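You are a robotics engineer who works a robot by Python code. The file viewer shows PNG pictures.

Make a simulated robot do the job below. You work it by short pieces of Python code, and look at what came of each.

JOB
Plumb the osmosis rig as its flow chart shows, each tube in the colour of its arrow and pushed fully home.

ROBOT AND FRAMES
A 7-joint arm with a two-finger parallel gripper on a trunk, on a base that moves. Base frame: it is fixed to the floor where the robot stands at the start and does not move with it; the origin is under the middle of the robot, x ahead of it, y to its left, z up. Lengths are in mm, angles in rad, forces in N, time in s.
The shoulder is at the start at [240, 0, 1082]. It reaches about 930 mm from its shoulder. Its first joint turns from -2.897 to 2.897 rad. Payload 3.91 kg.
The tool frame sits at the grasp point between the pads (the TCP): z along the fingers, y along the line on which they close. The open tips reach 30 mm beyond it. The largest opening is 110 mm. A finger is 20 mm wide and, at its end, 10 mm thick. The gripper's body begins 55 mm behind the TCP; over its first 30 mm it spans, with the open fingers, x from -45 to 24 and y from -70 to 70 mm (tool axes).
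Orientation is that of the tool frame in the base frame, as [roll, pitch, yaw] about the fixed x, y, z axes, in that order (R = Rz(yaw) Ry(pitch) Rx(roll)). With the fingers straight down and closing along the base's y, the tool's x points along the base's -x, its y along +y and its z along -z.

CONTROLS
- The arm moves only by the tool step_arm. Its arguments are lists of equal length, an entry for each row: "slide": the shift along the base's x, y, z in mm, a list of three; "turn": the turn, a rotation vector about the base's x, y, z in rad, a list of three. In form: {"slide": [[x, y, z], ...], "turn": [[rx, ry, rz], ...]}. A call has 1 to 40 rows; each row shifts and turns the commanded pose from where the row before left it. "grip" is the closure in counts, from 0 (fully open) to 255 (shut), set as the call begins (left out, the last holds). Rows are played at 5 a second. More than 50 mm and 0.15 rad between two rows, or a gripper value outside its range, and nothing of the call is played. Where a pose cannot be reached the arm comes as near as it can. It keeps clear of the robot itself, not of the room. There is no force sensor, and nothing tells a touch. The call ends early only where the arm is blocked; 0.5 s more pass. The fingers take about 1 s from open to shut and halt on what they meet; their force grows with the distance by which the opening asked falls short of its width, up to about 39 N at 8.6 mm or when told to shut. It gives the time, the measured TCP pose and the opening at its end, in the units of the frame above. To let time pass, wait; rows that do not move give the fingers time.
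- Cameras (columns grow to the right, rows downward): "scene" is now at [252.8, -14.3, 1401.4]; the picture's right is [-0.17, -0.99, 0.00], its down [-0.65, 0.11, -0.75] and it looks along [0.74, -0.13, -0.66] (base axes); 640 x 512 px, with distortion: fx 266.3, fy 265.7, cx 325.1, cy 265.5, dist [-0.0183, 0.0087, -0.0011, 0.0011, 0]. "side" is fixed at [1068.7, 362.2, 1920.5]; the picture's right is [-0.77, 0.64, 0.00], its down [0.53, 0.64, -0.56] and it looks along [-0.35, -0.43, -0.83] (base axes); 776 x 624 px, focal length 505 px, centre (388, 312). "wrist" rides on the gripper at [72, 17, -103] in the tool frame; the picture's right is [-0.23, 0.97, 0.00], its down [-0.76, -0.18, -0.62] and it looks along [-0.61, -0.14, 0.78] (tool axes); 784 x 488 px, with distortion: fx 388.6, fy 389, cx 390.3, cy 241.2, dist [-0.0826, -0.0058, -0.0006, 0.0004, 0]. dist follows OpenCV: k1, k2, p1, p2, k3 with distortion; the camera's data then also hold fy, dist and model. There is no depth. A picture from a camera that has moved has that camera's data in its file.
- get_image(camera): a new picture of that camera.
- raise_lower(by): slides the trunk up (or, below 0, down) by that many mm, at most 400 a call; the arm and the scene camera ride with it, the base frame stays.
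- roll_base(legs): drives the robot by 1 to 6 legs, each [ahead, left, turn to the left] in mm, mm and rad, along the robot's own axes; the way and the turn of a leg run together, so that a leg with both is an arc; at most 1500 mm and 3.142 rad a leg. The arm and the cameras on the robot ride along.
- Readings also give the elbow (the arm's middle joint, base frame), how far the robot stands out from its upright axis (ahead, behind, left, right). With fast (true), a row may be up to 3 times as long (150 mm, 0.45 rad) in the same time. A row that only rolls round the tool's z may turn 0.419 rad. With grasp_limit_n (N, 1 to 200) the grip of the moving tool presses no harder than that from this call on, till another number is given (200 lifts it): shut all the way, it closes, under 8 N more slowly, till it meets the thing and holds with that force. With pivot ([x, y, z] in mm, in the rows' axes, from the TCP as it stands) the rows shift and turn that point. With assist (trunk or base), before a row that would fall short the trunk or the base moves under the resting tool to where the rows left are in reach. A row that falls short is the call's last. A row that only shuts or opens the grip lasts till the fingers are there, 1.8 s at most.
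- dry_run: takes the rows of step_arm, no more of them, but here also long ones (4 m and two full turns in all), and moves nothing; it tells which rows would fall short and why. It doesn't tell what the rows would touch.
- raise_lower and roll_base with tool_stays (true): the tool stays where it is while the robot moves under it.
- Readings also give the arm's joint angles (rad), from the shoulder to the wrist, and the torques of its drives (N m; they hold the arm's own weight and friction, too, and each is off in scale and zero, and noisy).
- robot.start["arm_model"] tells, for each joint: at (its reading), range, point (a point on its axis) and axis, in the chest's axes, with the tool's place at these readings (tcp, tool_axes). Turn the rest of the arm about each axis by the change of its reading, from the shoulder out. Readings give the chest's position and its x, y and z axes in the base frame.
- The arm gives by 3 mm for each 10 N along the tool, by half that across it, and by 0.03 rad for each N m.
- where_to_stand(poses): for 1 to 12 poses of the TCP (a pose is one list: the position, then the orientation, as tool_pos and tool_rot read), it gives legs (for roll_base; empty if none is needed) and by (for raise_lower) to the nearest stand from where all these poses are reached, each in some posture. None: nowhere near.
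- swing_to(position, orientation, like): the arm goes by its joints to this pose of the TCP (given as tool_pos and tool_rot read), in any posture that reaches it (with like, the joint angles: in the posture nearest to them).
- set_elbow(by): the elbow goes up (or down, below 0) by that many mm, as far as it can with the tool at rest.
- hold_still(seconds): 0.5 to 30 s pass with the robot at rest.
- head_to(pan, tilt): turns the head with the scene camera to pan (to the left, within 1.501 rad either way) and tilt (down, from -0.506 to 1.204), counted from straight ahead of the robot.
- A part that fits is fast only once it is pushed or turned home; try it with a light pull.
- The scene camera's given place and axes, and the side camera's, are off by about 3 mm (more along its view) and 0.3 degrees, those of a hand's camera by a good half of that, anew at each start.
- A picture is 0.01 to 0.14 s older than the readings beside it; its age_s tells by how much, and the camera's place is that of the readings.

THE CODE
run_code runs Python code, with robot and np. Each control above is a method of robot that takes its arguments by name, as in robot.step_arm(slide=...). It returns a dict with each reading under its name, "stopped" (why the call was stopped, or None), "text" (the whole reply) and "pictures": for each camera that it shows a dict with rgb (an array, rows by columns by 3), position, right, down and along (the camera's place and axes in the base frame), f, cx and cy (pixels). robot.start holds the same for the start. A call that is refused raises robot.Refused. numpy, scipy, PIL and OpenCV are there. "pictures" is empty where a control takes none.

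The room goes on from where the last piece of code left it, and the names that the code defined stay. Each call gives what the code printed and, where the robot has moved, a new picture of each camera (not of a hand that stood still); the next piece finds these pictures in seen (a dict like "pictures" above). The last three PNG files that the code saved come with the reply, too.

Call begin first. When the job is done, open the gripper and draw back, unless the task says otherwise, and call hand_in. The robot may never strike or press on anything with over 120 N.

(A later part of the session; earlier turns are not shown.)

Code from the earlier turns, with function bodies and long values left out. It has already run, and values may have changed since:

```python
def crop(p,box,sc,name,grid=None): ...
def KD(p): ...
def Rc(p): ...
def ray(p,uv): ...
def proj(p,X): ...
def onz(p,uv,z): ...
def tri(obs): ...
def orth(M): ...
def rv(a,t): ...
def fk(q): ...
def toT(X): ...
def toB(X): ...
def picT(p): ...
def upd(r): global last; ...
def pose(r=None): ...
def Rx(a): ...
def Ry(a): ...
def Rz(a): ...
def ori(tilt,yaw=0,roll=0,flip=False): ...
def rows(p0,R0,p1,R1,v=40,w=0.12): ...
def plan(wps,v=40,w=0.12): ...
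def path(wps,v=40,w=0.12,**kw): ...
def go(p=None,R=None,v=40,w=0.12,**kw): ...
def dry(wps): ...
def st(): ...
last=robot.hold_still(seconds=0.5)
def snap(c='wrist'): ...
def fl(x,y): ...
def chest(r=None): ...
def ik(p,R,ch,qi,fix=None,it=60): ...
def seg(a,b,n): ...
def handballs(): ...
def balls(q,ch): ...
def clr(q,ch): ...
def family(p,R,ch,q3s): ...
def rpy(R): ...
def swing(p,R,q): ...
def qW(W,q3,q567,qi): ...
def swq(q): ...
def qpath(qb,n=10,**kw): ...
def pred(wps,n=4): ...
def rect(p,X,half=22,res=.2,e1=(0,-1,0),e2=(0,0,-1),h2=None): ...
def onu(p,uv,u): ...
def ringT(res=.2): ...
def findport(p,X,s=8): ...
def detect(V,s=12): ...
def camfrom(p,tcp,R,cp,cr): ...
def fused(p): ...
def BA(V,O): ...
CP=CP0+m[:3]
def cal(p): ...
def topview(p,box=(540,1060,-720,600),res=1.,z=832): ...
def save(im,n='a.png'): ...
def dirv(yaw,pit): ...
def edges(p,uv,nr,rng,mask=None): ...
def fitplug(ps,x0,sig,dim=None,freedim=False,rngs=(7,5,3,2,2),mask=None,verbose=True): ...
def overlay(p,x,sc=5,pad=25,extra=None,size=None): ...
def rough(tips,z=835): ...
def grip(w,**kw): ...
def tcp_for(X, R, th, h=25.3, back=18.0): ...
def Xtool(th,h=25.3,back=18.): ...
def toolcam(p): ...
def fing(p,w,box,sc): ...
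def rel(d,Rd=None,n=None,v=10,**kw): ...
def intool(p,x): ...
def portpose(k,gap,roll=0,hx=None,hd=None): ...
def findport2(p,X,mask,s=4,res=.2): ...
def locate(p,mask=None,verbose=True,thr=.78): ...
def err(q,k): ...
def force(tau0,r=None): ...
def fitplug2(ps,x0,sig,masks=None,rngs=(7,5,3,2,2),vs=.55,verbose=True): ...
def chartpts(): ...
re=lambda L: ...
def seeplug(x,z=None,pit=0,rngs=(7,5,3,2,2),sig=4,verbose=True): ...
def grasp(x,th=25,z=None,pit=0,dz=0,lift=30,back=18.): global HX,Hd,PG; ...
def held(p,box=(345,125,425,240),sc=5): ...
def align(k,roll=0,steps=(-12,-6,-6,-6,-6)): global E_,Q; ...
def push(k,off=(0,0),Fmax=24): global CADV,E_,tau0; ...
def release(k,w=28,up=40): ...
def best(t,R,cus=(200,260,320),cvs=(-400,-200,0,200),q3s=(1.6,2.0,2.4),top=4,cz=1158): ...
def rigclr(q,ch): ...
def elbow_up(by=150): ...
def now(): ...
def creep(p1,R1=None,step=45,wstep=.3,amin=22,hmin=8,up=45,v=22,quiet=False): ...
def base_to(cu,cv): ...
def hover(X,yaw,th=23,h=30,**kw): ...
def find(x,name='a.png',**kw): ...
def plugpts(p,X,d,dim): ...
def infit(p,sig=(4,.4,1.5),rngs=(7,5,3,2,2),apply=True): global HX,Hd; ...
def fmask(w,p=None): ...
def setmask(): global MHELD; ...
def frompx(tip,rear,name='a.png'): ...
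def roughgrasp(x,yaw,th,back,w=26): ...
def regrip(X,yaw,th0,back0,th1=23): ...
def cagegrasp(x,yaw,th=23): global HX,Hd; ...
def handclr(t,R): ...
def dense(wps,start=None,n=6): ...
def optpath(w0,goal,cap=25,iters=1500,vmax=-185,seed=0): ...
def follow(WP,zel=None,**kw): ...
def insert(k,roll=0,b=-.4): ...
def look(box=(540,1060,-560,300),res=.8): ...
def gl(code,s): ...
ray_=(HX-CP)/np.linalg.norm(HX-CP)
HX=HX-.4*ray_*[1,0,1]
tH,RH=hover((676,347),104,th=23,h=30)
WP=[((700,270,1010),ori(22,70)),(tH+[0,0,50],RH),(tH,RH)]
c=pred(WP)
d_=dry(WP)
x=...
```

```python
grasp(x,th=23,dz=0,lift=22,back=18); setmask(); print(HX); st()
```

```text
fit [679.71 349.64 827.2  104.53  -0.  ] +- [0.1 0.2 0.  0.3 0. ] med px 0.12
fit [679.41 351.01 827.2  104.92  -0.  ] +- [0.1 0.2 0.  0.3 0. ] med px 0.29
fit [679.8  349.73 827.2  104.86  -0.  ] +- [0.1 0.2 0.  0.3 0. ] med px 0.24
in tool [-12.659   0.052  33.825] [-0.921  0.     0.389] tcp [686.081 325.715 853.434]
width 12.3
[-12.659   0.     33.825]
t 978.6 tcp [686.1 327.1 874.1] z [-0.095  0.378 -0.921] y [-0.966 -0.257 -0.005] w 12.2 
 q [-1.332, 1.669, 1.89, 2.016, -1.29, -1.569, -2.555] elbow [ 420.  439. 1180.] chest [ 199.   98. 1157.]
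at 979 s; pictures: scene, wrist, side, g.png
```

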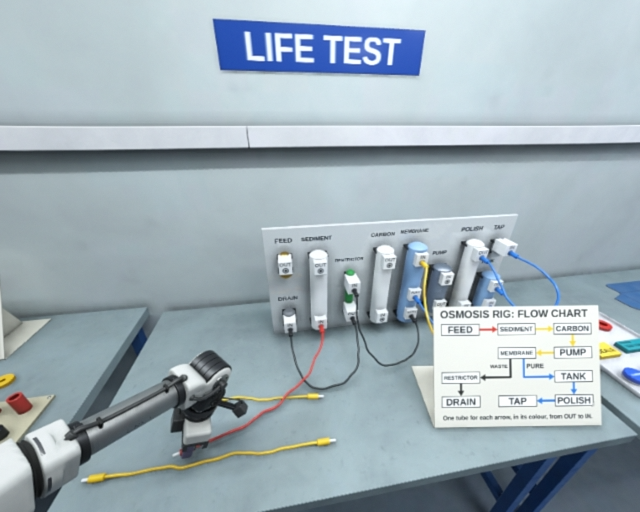

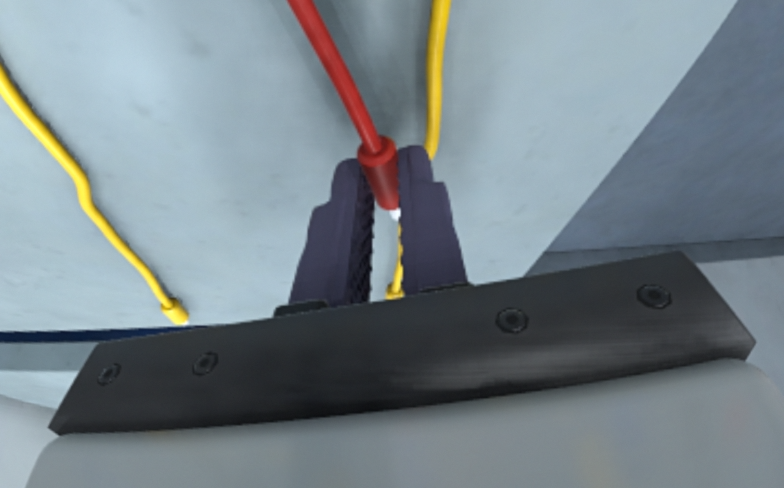

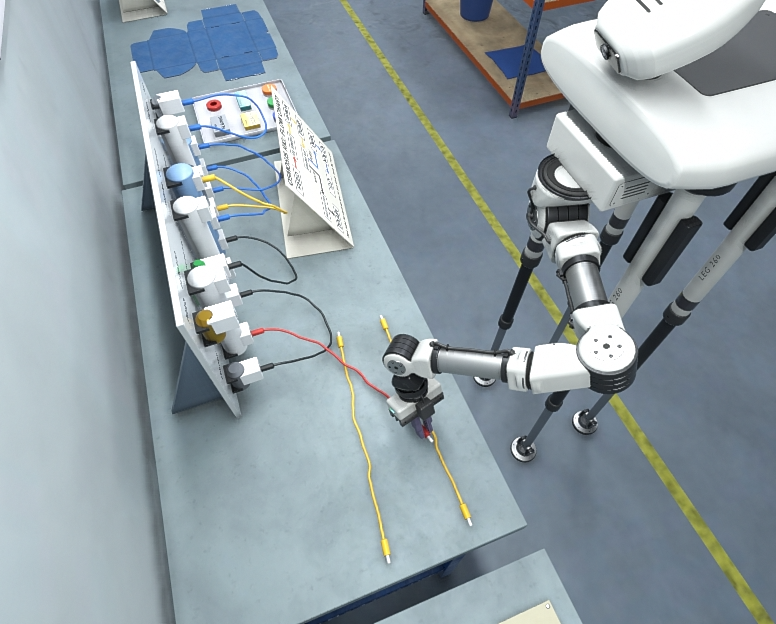

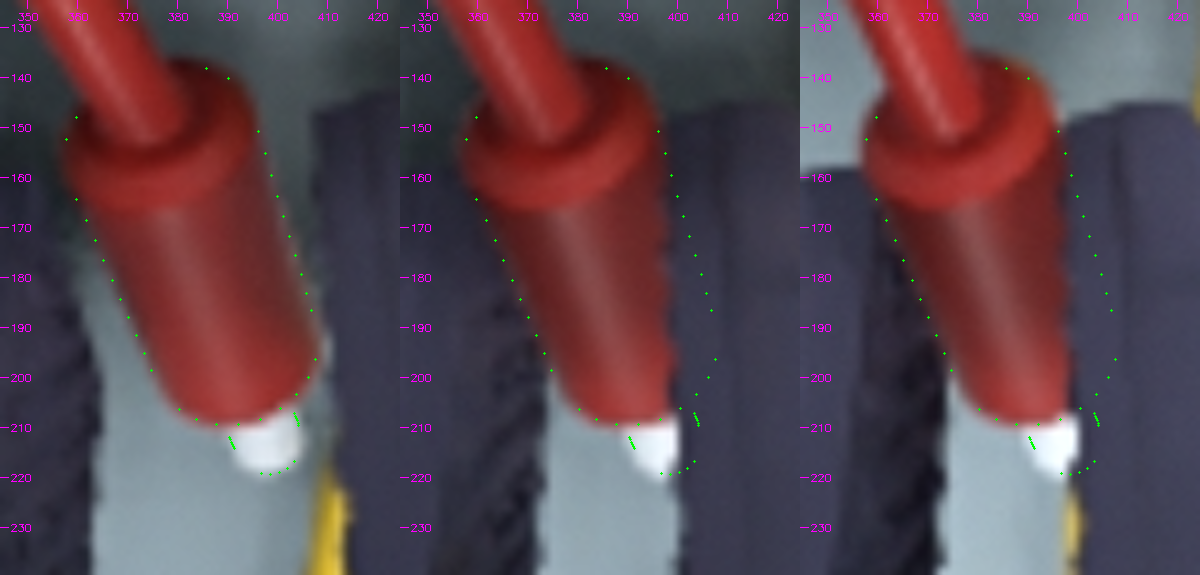

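```python
ok=follow([((730,295,960),ori(22,90,0)),((790,200,1090),ori(22,50,0))],quiet=True)
if ok:
    base_to(275,100)
    ok=follow([((890,120,1140),ori(22,18,0)),portpose('feeO',35,0)],quiet=True)
    st(); q=locate(cal(snap()),verbose=True); print(err(q,'feeO')); infit(q,apply=False); save(held(q),'h.png')
```

```text
t 987.5 tcp [ 867.3  200.5 1088.4] z [ 0.237  0.286 -0.928] y [-0.769  0.64   0.001] w 12.2 
 q [-1.134, 1.909, 1.454, 1.951, -1.55, -1.607, -1.717] elbow [ 553.  389. 1276.] chest [ 276.  101. 1152.]
t 992.3 tcp [ 921.7   88.3 1145.5] z [ 0.386  0.001 -0.923] y [0.002 1.    0.001] w 12.2 
 q [-0.935, 1.859, 1.318, 1.803, -1.595, -1.504, -0.927] elbow [ 609.  352. 1264.] chest [ 276.  100. 1151.]
 loc [('feeO', np.float64(0.98), np.float64(0.3), [0.4, -0.4]), ('sedO', np.float64(0.96), np.float64(1.0), [0.4, -0.5])] corr [ 0.  -0.4  0.4 -0.3 -0.1 -0. ] res 0.2
(array([-19.595,   0.237,  -0.389]), array([-0.007, -0.208]))
infit slide,lift,pitch,y [-0.73 -0.23 -1.07 -0.14] n [11, 6, 5, 2, 4] med 0.39
at 992 s; pictures: scene, wrist, side, h.png
```

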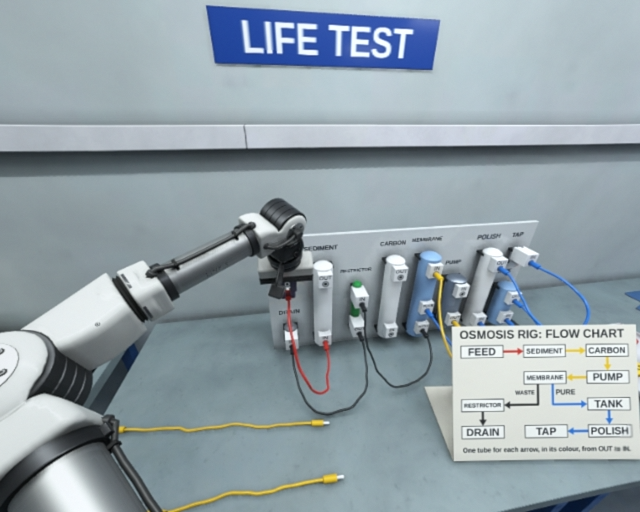

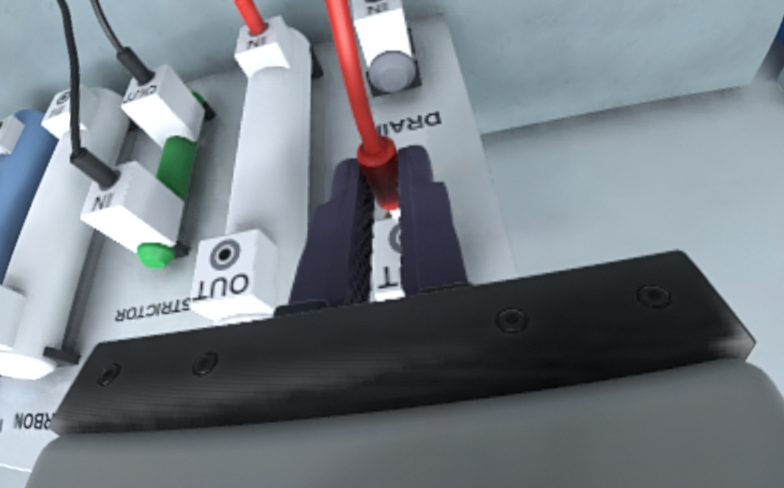

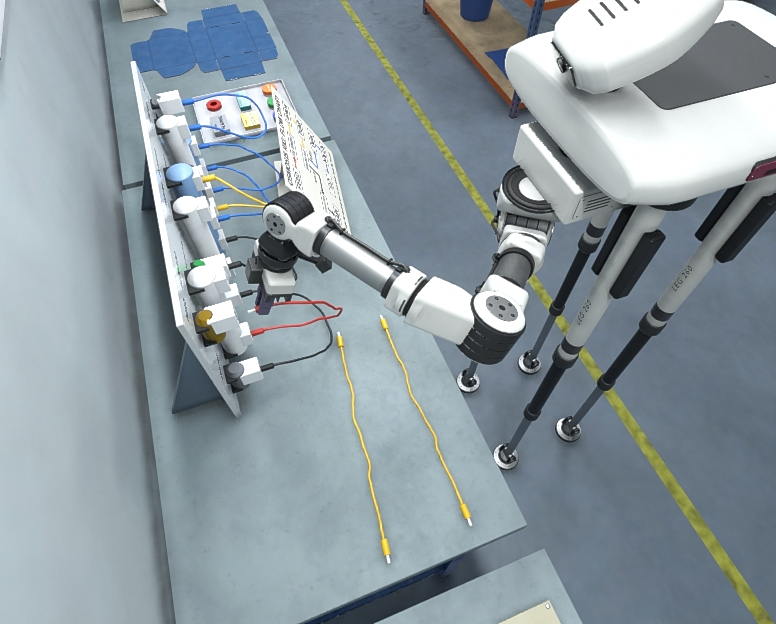

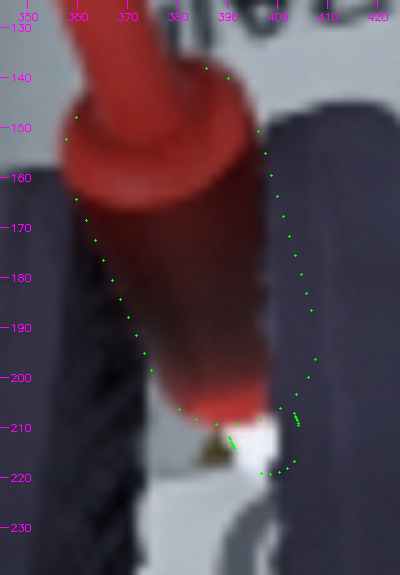

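```python
ray_=(HX-CP)/np.linalg.norm(HX-CP); HX=HX-.4*ray_*[1,0,1]
print(insert('feeO',0)); st()
```

```text
e [-12.71   0.03  -1.09] [0.07 0.2 ]
 loc [('feeO', np.float64(0.99), np.float64(0.2), [0.6, 0.5]), ('sedO', np.float64(0.96), np.float64(1.0), [0.8, 0.3])] corr [-0.3 -0.5 -0.2 -0.5  0.   0.1] res 0.6
  e [-6.01 -1.59 -0.14] [ 0.06 -0.28]
  e [-5.75  1.64  0.55] [0.64 0.32]
  e [-6.26 -0.36  0.38] [ 0.09 -0.27]
[378.726 316.015 101.055]
  cmd 5.0 e [ 3.5  0.1 -0.4] [ 0.2 -0.3] F [ 2.  -0.6  0.9] w 12.2
  cmd 14.0 e [11.4 -0.3 -1.2] [ 0.1 -0.9] F [ 8.1 -1.1  2.9] w 12.2
  cmd 21.0 e [16.7 -0.3 -1.3] [ 0.1 -0.8] F [12.1 -2.5  0.1] w 12.2
  cmd 24.0 e [16.3  0.2 -1. ] [ 0.  -1.2] F [18.5 -2.5  1.7] w 12.2
  cmd 27.0 e [16.4  0.1 -0.9] [-0.  -1.7] F [29.6 -6.6  2.6] w 12.2
depth 16.366853241961593
  cmd 13.9 e [16.4  0.1 -0.8] [ 0.  -0.1] F [-5.5  1.2  1.4] w 12.2
  cmd 16.4 e [16.3  0.1 -0.8] [ 0.  -0.1] F [-0.4  0.2  0.3] w 12.2
OK
[401.826 332.45  102.462]
True
t 1003.9 tcp [ 939.2   87.1 1182.3] z [ 0.388 -0.    -0.922] y [-0.001  1.    -0.001] w 28.1 
 q [-0.892, 1.902, 1.292, 1.686, -1.635, -1.539, -0.864] elbow [ 617.  339. 1281.] chest [ 275.  100. 1154.]
at 1004 s; pictures: scene, wrist, side, al.png, p.png, r.png
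```

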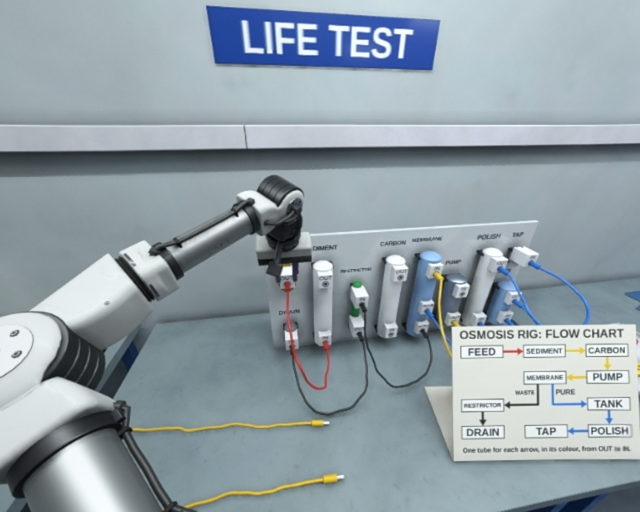

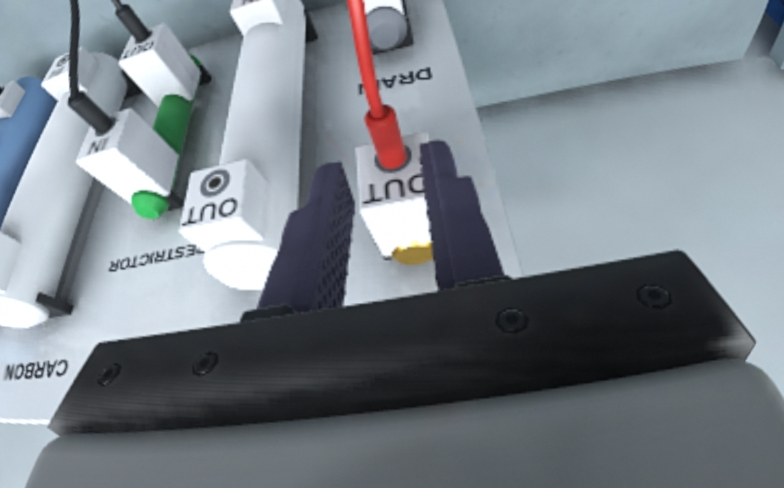

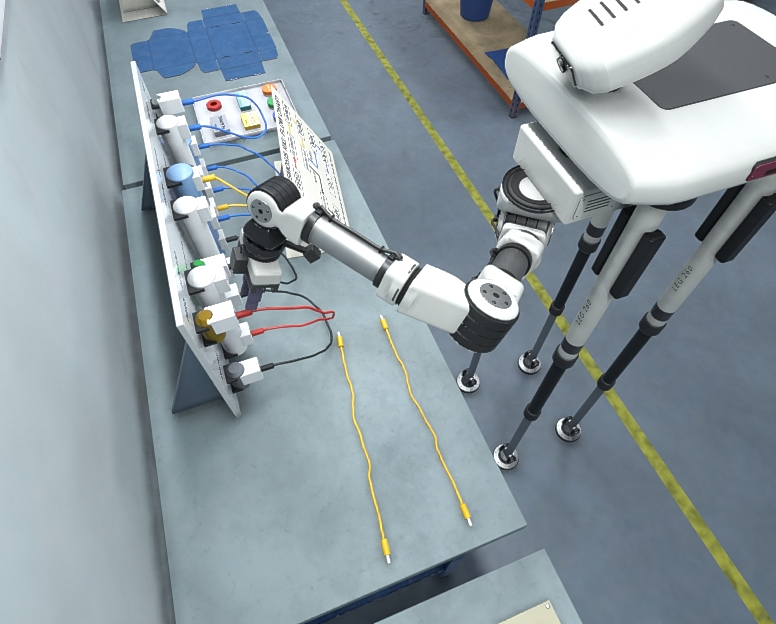

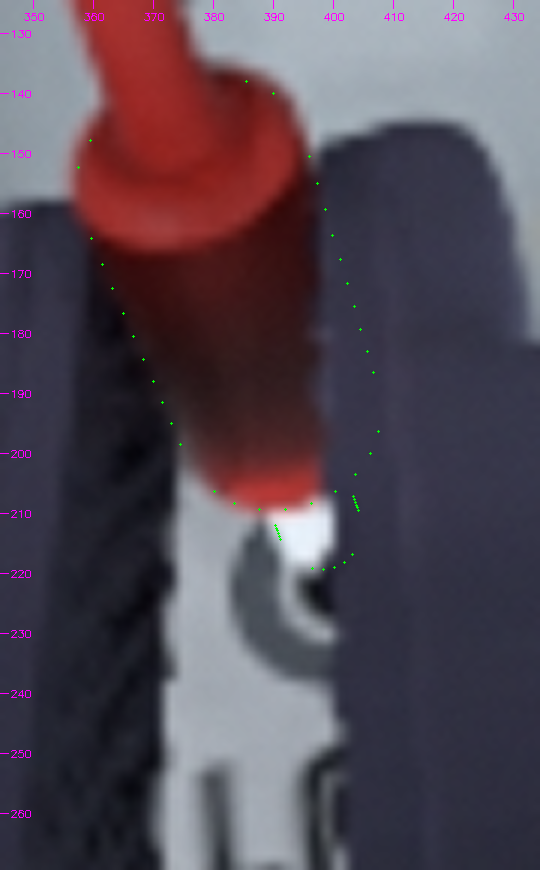

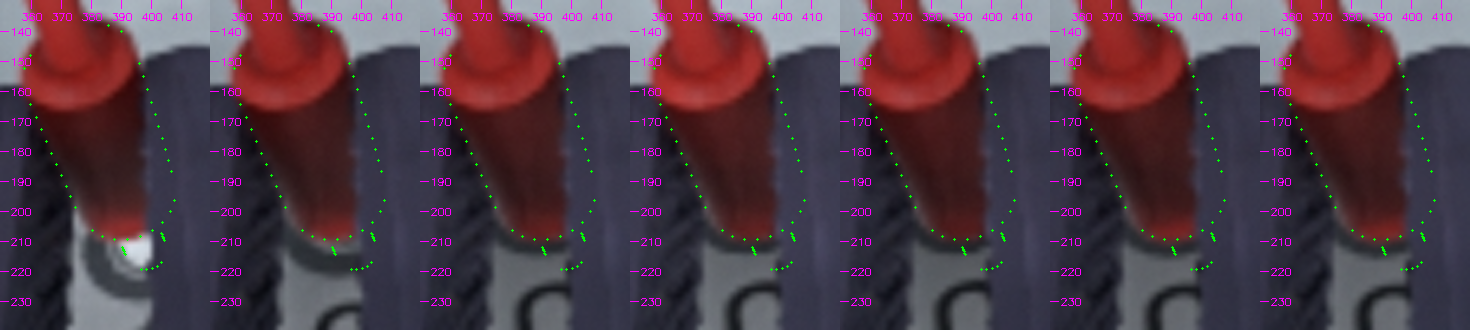

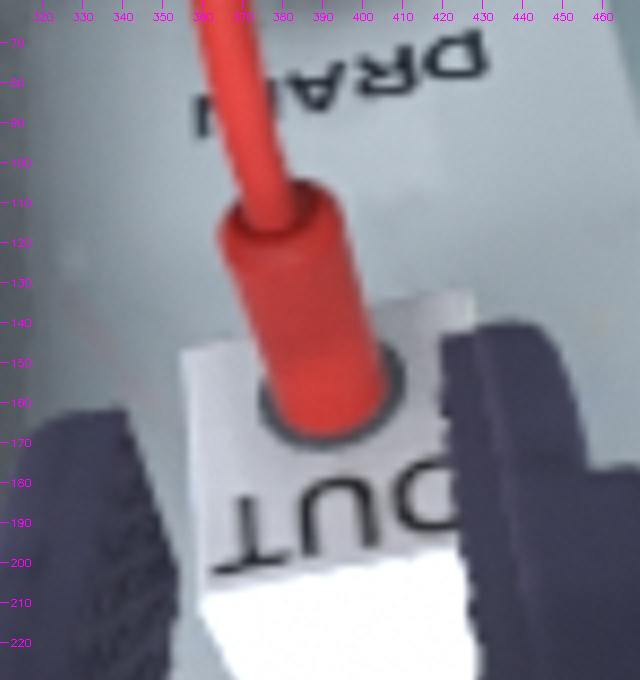

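```python
path([((880,100,1230),ori(22,-10,0)),((800,180,1220),ori(22,-50,0))],v=25)
base_to(150,20)
a,sd=look((560,1060,-500,200),.6); st()
save(crop(a,(290,230,450,390),6,None,10),'b.png'); save(crop(sd,(190,160,350,320),6,None,10),'c.png')
```

```text
t 1008.0 tcp [ 670.9   96.8 1222.5] z [ 0.237 -0.288 -0.928] y [ 0.769  0.64  -0.002] w 28.1 
 q [-1.246, 1.672, 0.93, 1.894, -1.95, -1.752, 0.072] elbow [ 394.  347. 1209.] chest [ 147.   19. 1154.]
t 1008.0 tcp [ 670.9   96.8 1222.5] z [ 0.237 -0.288 -0.928] y [ 0.769  0.64  -0.002] w 28.1 
 q [-1.246, 1.672, 0.93, 1.894, -1.95, -1.752, 0.072] elbow [ 394.  347. 1209.] chest [ 147.   19. 1154.]
at 1008 s; pictures: scene, wrist, side, a.png, b.png, c.png
```

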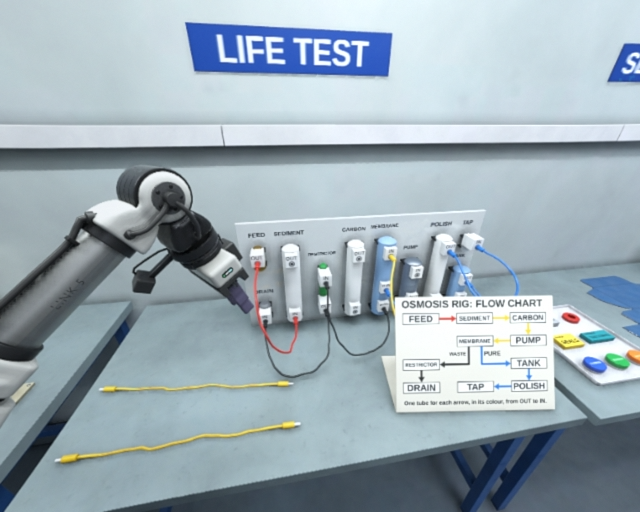

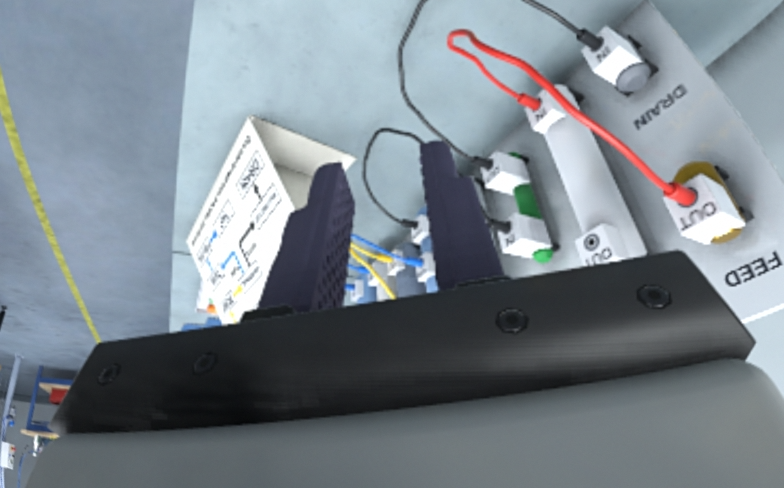

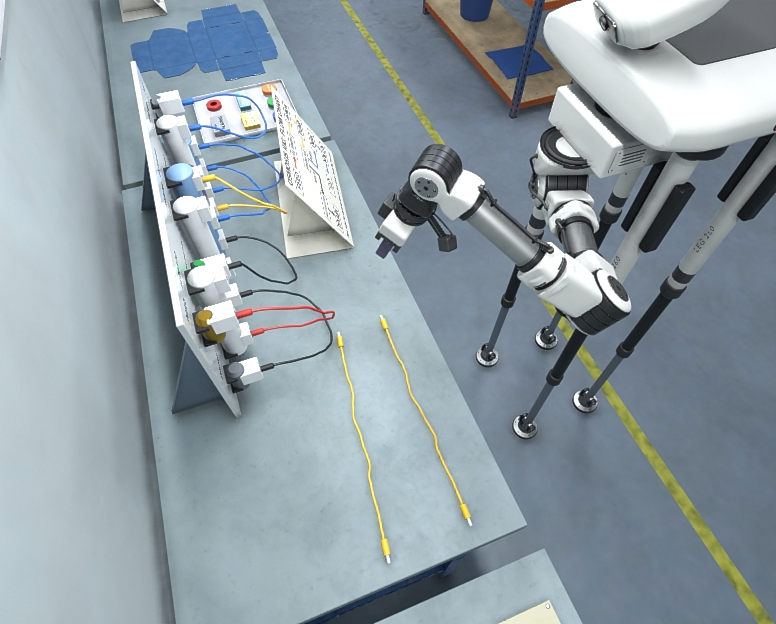

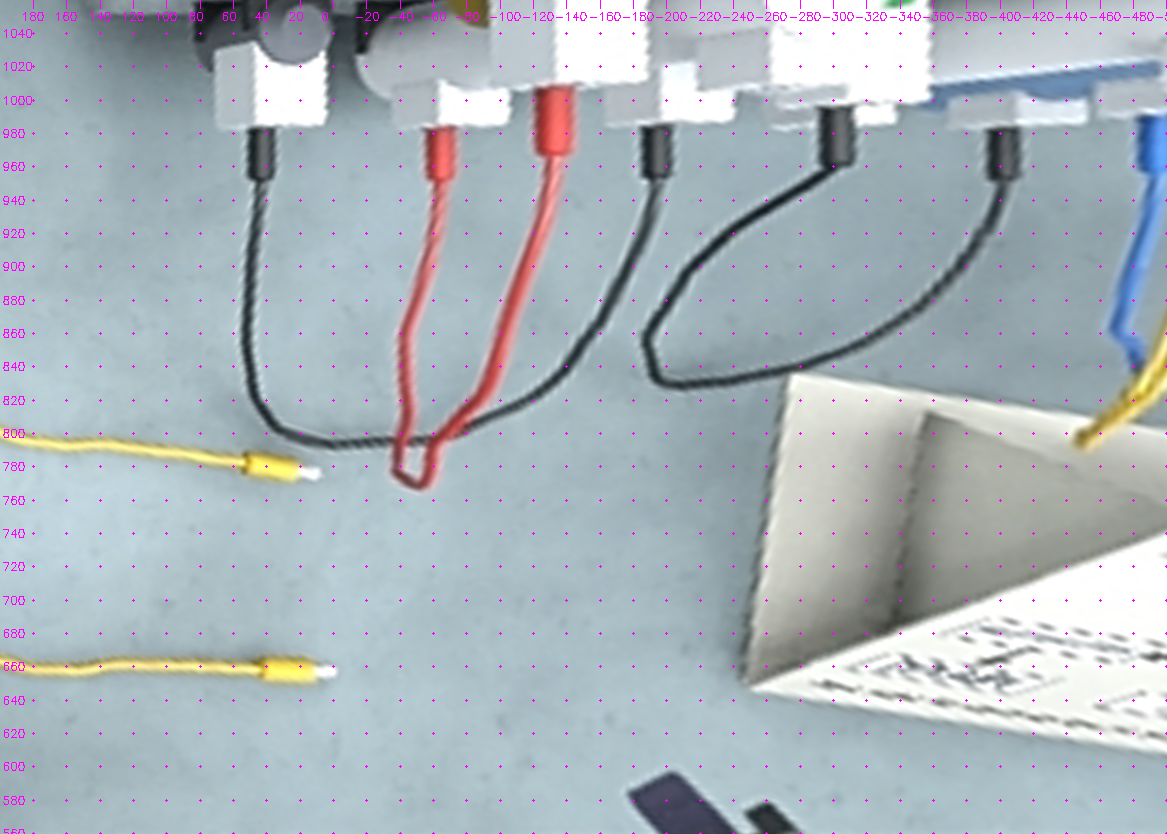

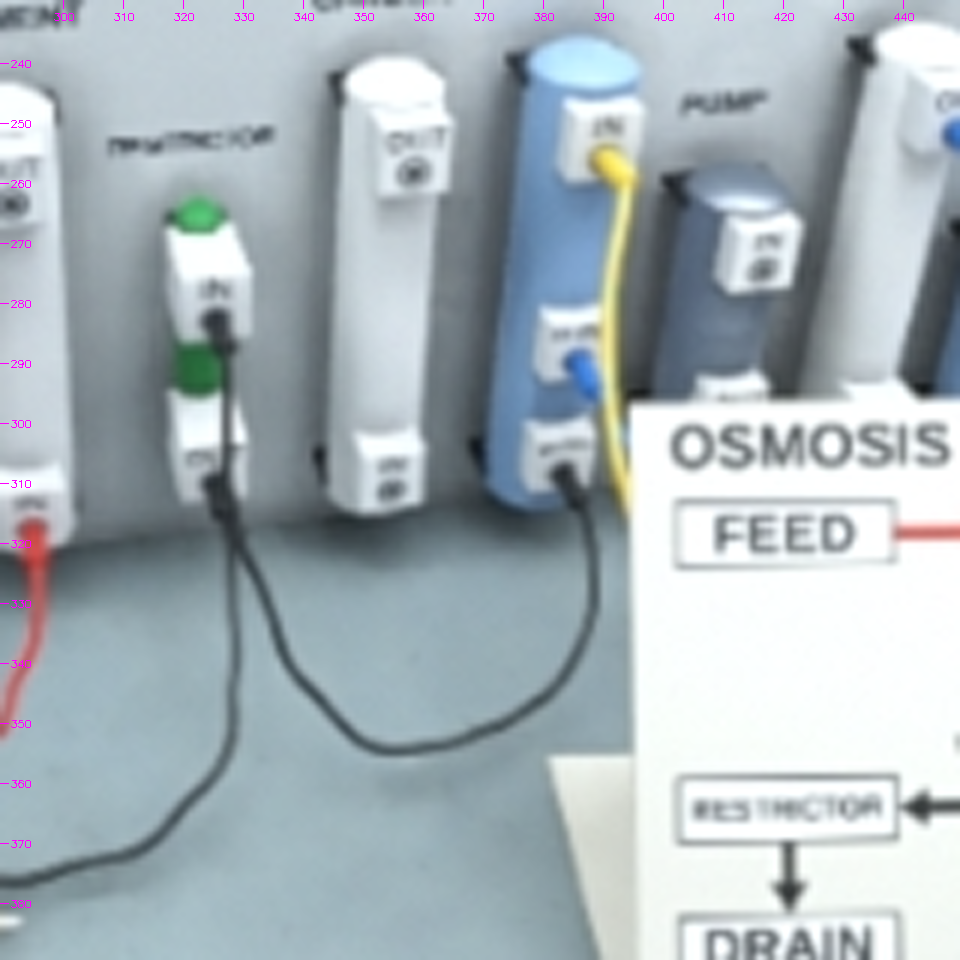

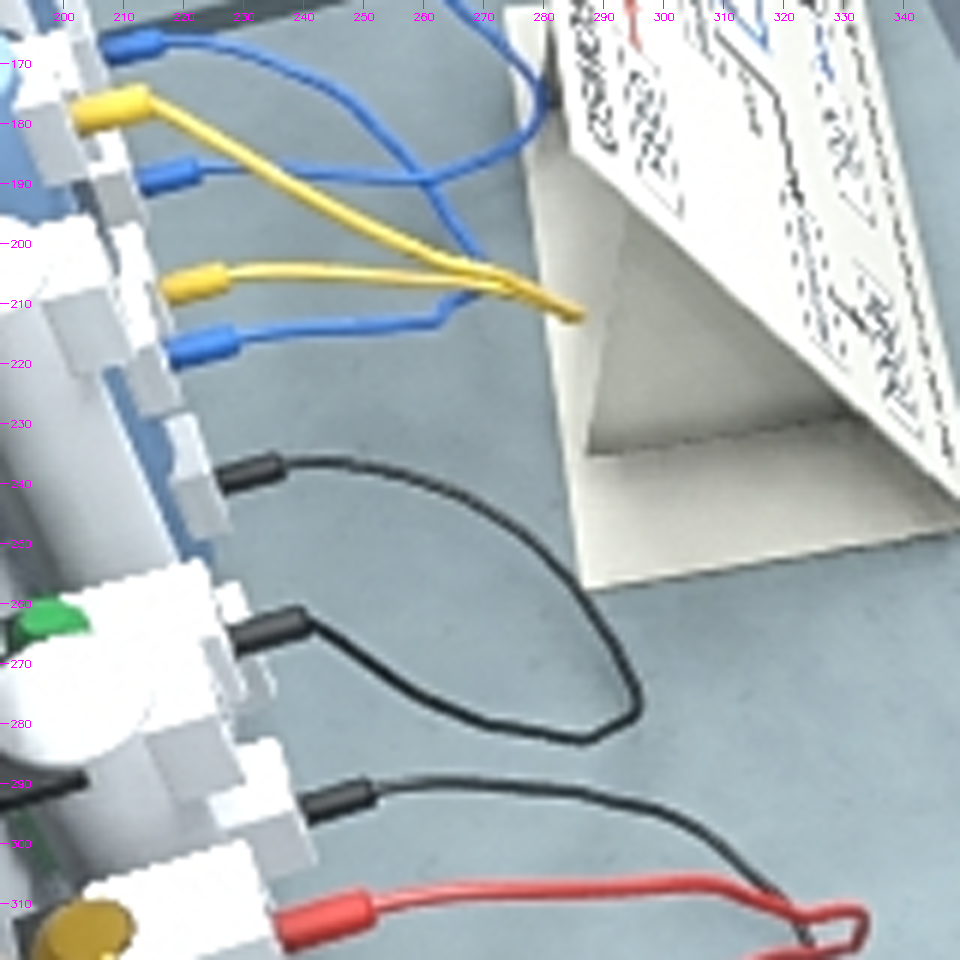

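```python
tH,RH=hover((843,535),85,th=23,h=30)
best(tH,RH,cus=(260,),cvs=(190,280),q3s=(1.8,),top=12)
go((700,130,1150),ori(22,0,0),v=30)
base_to(260,220)
WP=[((820,440,1020),ori(22,55)),(tH+[0,0,50],RH),(tH,RH)]
c=pred(WP); d_=dry(WP); print(d_)
if c is not None and c.min()>35 and 'every row' in d_:
    grip(24); path(WP[:2],v=30); print(now()); creep(tH,RH,up=0,v=15)
    x=find((843,535,85)); print(x); st()
```

```text
[619. 625.] 260 280 [-1.19  1.58  1.8   1.79 -1.18 -1.55 -2.14]
    [550. 625.] 260 190 [-1.28  1.58  1.8   1.66 -1.17 -1.47 -1.92]
t 1012.5 tcp [ 815.9  329.6 1150. ] z [ 0.372 -0.007 -0.928] y [ 0.008  1.    -0.004] w 28.1 
 q [-1.333, 1.726, 1.143, 2.037, -1.648, -1.597, -0.756] elbow [ 480.  552. 1221.] chest [ 261.  221. 1152.]
pred [ 820.  440. 1020.] [-1.29  1.27  1.2   2.   -1.01 -2.   -1.42] [569. 550.]
pred [841. 509. 932.] [-1.25  1.14  1.27  1.74 -0.75 -2.   -1.69] [569. 592.]
pred [841. 509. 882.] [-1.25  1.01  1.27  1.72 -0.6  -1.96 -1.63] [569. 625.]
every row is in reach
[571.159 626.719 257.383]
   [842. 511. 906.] [571. 627. 257.] [-1.299, 1.508, 1.667, 1.723, -1.121, -1.627, -1.936]
   [840. 509. 882.] [568. 624. 255.] [-1.292, 1.504, 1.71, 1.721, -1.107, -1.6, -1.957]
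fit [846.48 538.43 827.2   83.15  -0.  ] +- [0.1 0.2 0.  0.3 0. ] med px 0.26
[846.484 538.428 827.2    83.148  -0.   ]
t 1018.8 tcp [839.4 508.9 882. ] z [ 0.028  0.394 -0.919] y [-0.996  0.087  0.007] w 23.9 
 q [-1.292, 1.504, 1.71, 1.721, -1.107, -1.6, -1.955] elbow [ 497.  553. 1117.] chest [ 260.  221. 1148.]
at 1019 s; pictures: scene, wrist, side, a.png
```

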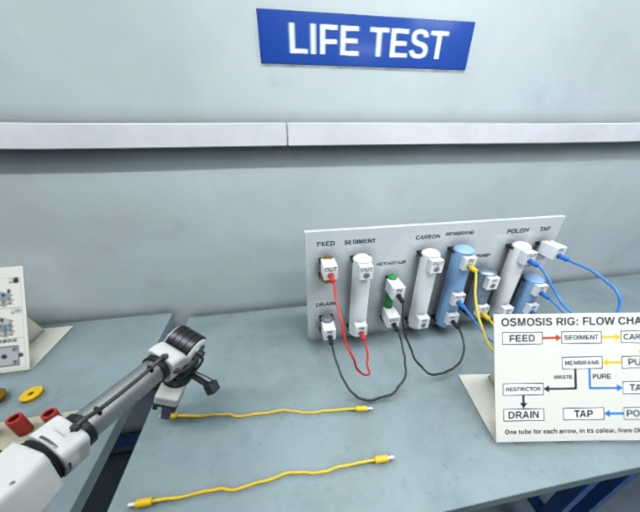

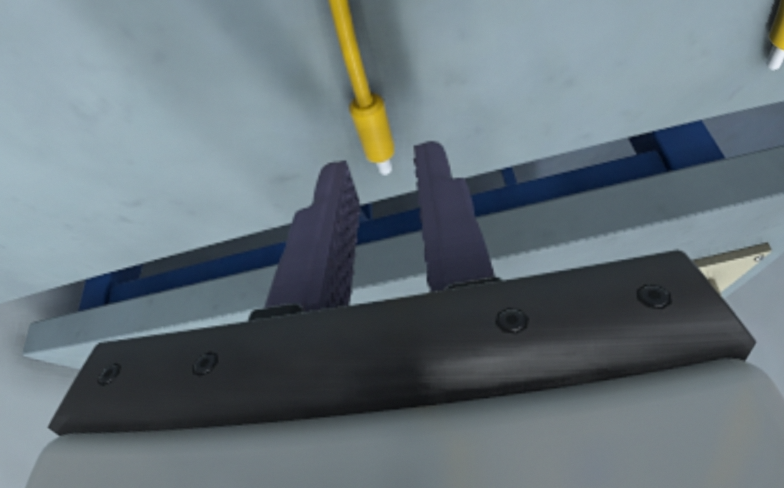

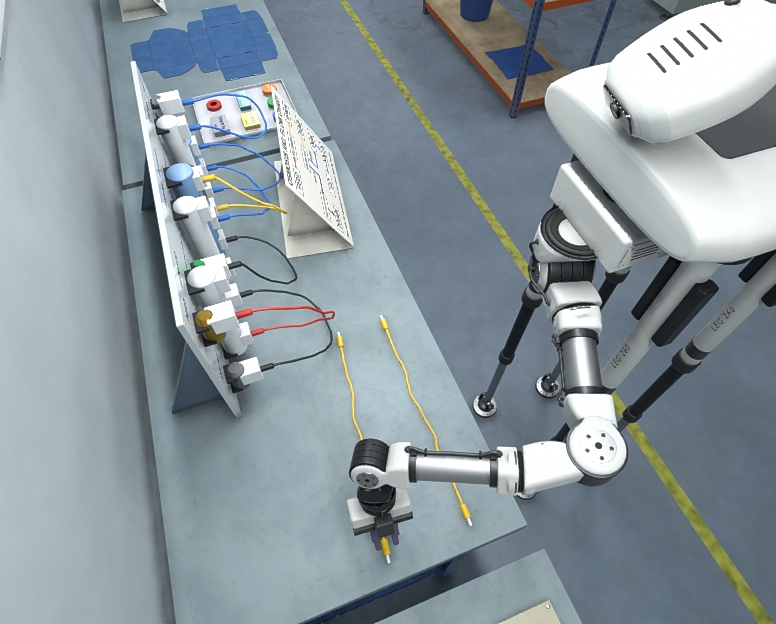

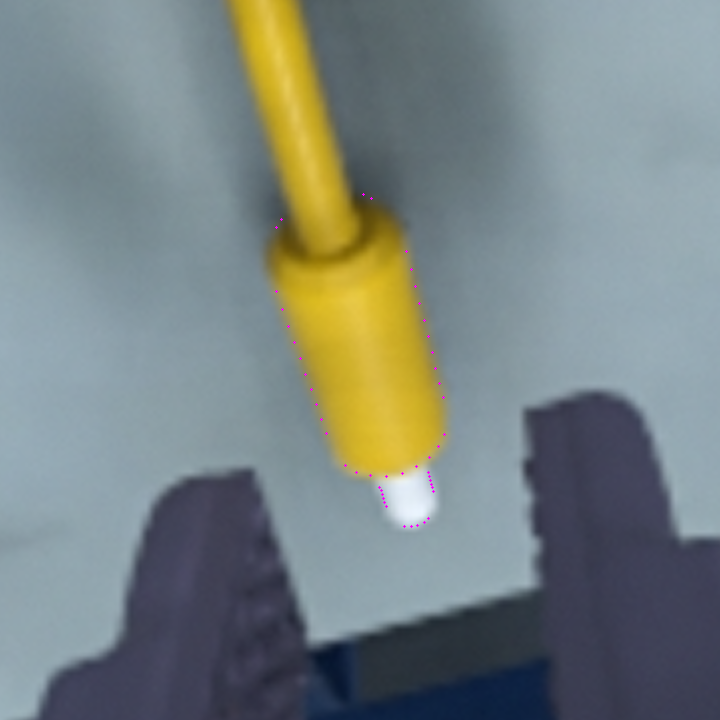

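```python
grasp(x,th=23,dz=-.3,lift=25,back=18); setmask(); st()
WP=[((838,495,1000),ori(25,75,0)),((820,430,1200),ori(40,40,0)),((800,320,1390),ori(60,0,0))]
d_=dry(WP); print(pred(WP),d_)
if last['gripper_width']>11 and 'every row' in d_:
    path(WP,v=20,w=.08); upd(robot.hold_still(seconds=1)); a,sd=look((540,1060,-300,600)); st()
```

```text
fit [846.49 538.45 827.2   83.14  -0.  ] +- [0.1 0.2 0.  0.3 0. ] med px 0.26
fit [846.65 537.89 827.2   82.65  -0.  ] +- [0.1 0.2 0.  0.3 0. ] med px 0.3
fit [846.44 538.85 827.2   82.98  -0.  ] +- [0.1 0.2 0.  0.3 0. ] med px 0.2
in tool [-14.238   0.596  33.556] [-0.921  0.008  0.39 ] tcp [843.559 512.807 852.544]
width 12.3
t 1022.6 tcp [843.3 511.8 878.3] z [ 0.054  0.387 -0.921] y [-0.991  0.131 -0.003] w 12.3 
 q [-1.299, 1.492, 1.712, 1.714, -1.093, -1.569, -1.908] elbow [ 493.  553. 1116.] chest [ 260.  221. 1149.]
pred [ 838.  495. 1000.] [-1.32  1.87  1.71  1.83 -1.4  -1.47 -1.85] [569. 612.]
pred [ 820.  430. 1200.] [-1.57  2.16  1.3   2.05 -1.53 -1.32 -1.37] [569. 596.]
pred [ 800.  320. 1390.] [-1.63  2.05  0.79  2.02 -1.69 -1.16 -0.78] [569. 602.]
[568.612 596.234] every row is in reach
t 1030.0 tcp [ 800.5  319.7 1388.9] z [ 0.865  0.005 -0.502] y [-0.004  1.     0.003] w 12.3 
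 q [-1.429, 1.876, 0.709, 2.019, -1.515, -1.419, -0.792] elbow [ 432.  546. 1283.] chest [ 260.  221. 1149.]
at 1030 s; pictures: scene, wrist, side, g.png, a.png
```

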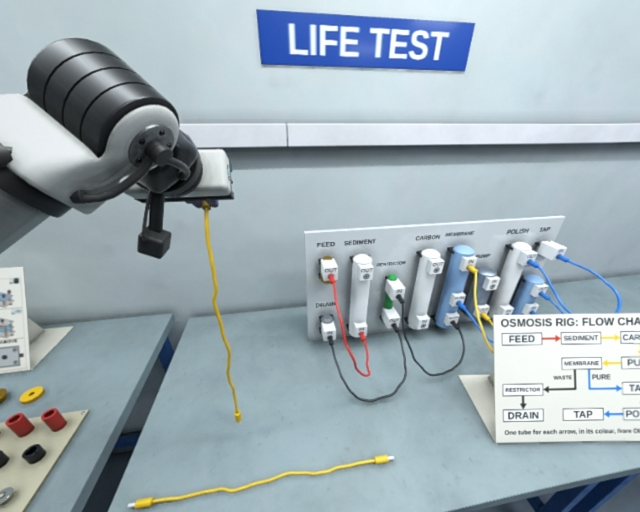

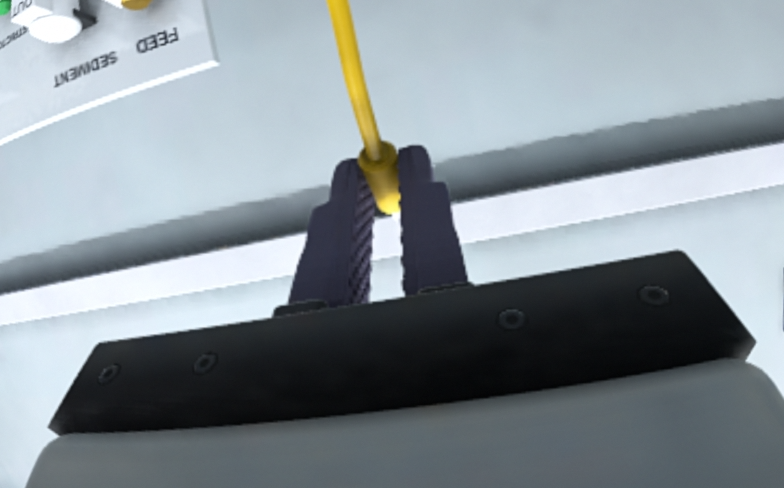

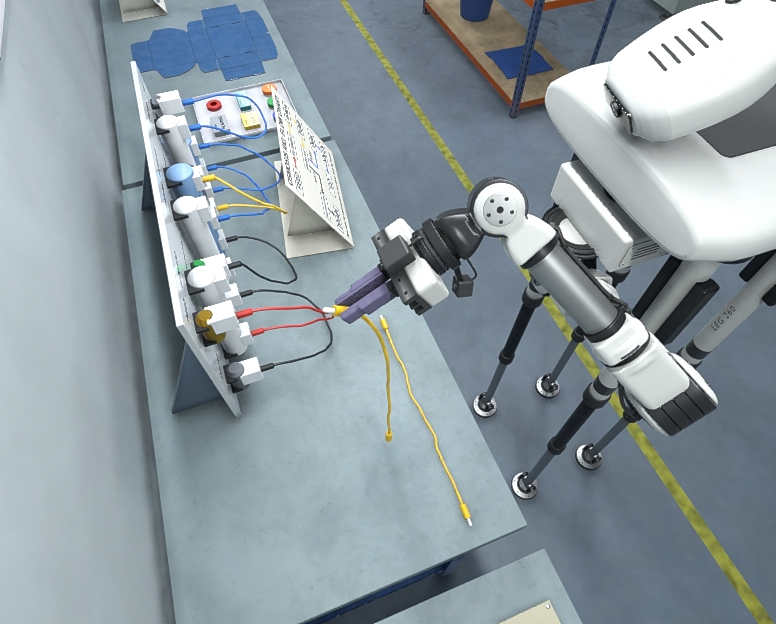

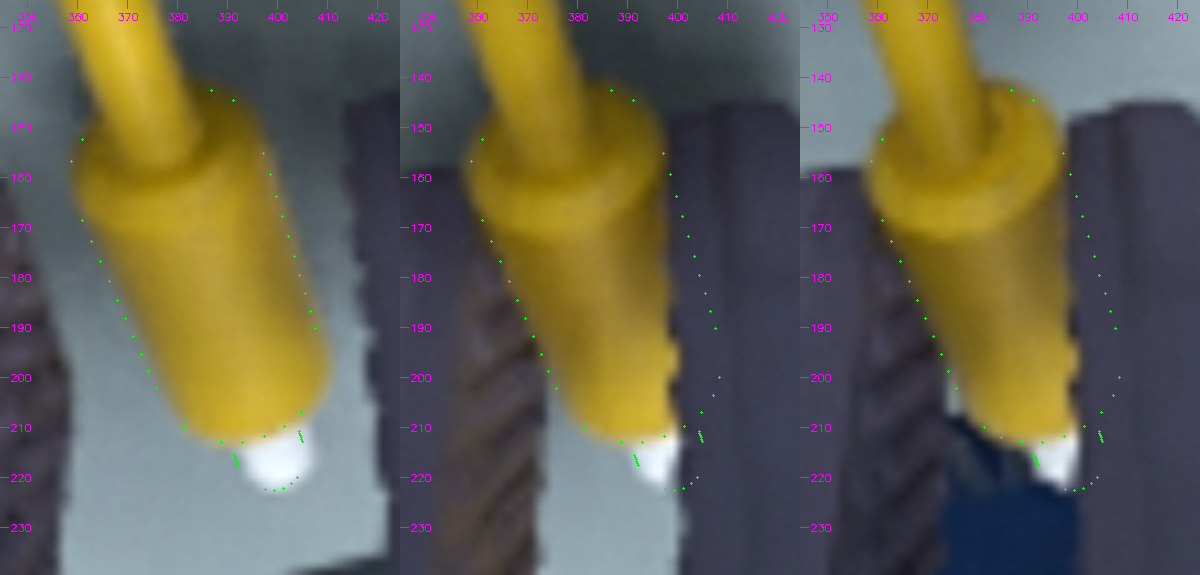

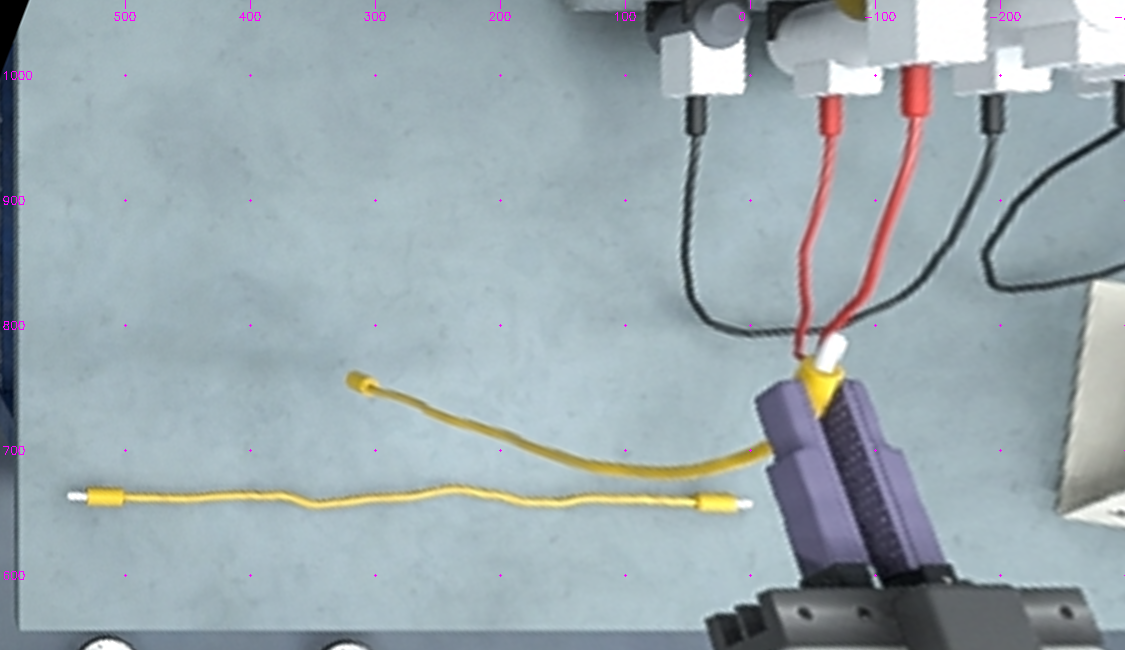

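```python
for roll in (0,-6,-12,-18): print(roll,[np.round(handclr(*portpose('carI',g_,roll)),0) for g_ in (45,35,27,15,0)])
WP=[((760,290,1385),ori(35,-55,40)),((710,285,1375),ori(20,-85,40))]
d_=dry(WP); print(d_)
if 'every row' in d_:
    path(WP,v=10,w=.06); base_to(285,60)
    WP=[((735,125,1322),ori(20,-85,36))]
    path(WP,v=8,w=.08); upd(robot.hold_still(seconds=5)); go((735,125,1311),v=4)
    path([((738,75,1305),ori(20,-85,36)),((742,17,1293),ori(20,-85,35))],v=9,w=.08)
a,sd=look((600,900,-50,350),.4); st()
e_=proj(a,[745,190,835]).astype(int); save(crop(a,(e_[0]-50,e_[1]-50,e_[0]+50,min(512,e_[1]+50)),6,None,10),'b.png')
```

```text
0 [array([  5.,  38., 146.]), array([ 11.,  28., 146.]), array([ 16.,  20., 146.]), array([ 25.,   8., 146.]), array([ 34.,  -7., 146.])]
-6 [array([ 22.,  38., 141.]), array([ 27.,  28., 141.]), array([ 31.,  20., 141.]), array([ 39.,   8., 141.]), array([ 47.,  -7., 141.])]
-12 [array([ 41.,  38., 134.]), array([ 45.,  28., 134.]), array([ 49.,  20., 134.]), array([ 55.,   8., 134.]), array([ 61.,  -7., 134.])]
-18 [array([ 61.,  38., 126.]), array([ 64.,  28., 126.]), array([ 67.,  20., 126.]), array([ 71.,   8., 126.]), array([ 77.,  -7., 126.])]
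every row is in reach
t 1039.9 tcp [ 734.3  120.7 1375.6] z [ 0.632 -0.289 -0.719] y [0.763 0.067 0.643] w 12.3 
 q [-1.361, 1.782, 0.518, 1.995, -1.946, -1.679, 0.698] elbow [ 477.  388. 1259.] chest [ 283.   57. 1151.]
t 1050.9 tcp [ 742.1   17.2 1294.2] z [ 0.571 -0.292 -0.767] y [0.813 0.073 0.578] w 12.3 
 q [-1.237, 1.813, 0.689, 2.211, -1.878, -1.539, 0.4] elbow [ 523.  372. 1263.] chest [ 284.   56. 1152.]
at 1051 s; pictures: scene, wrist, side, a.png, b.png
```

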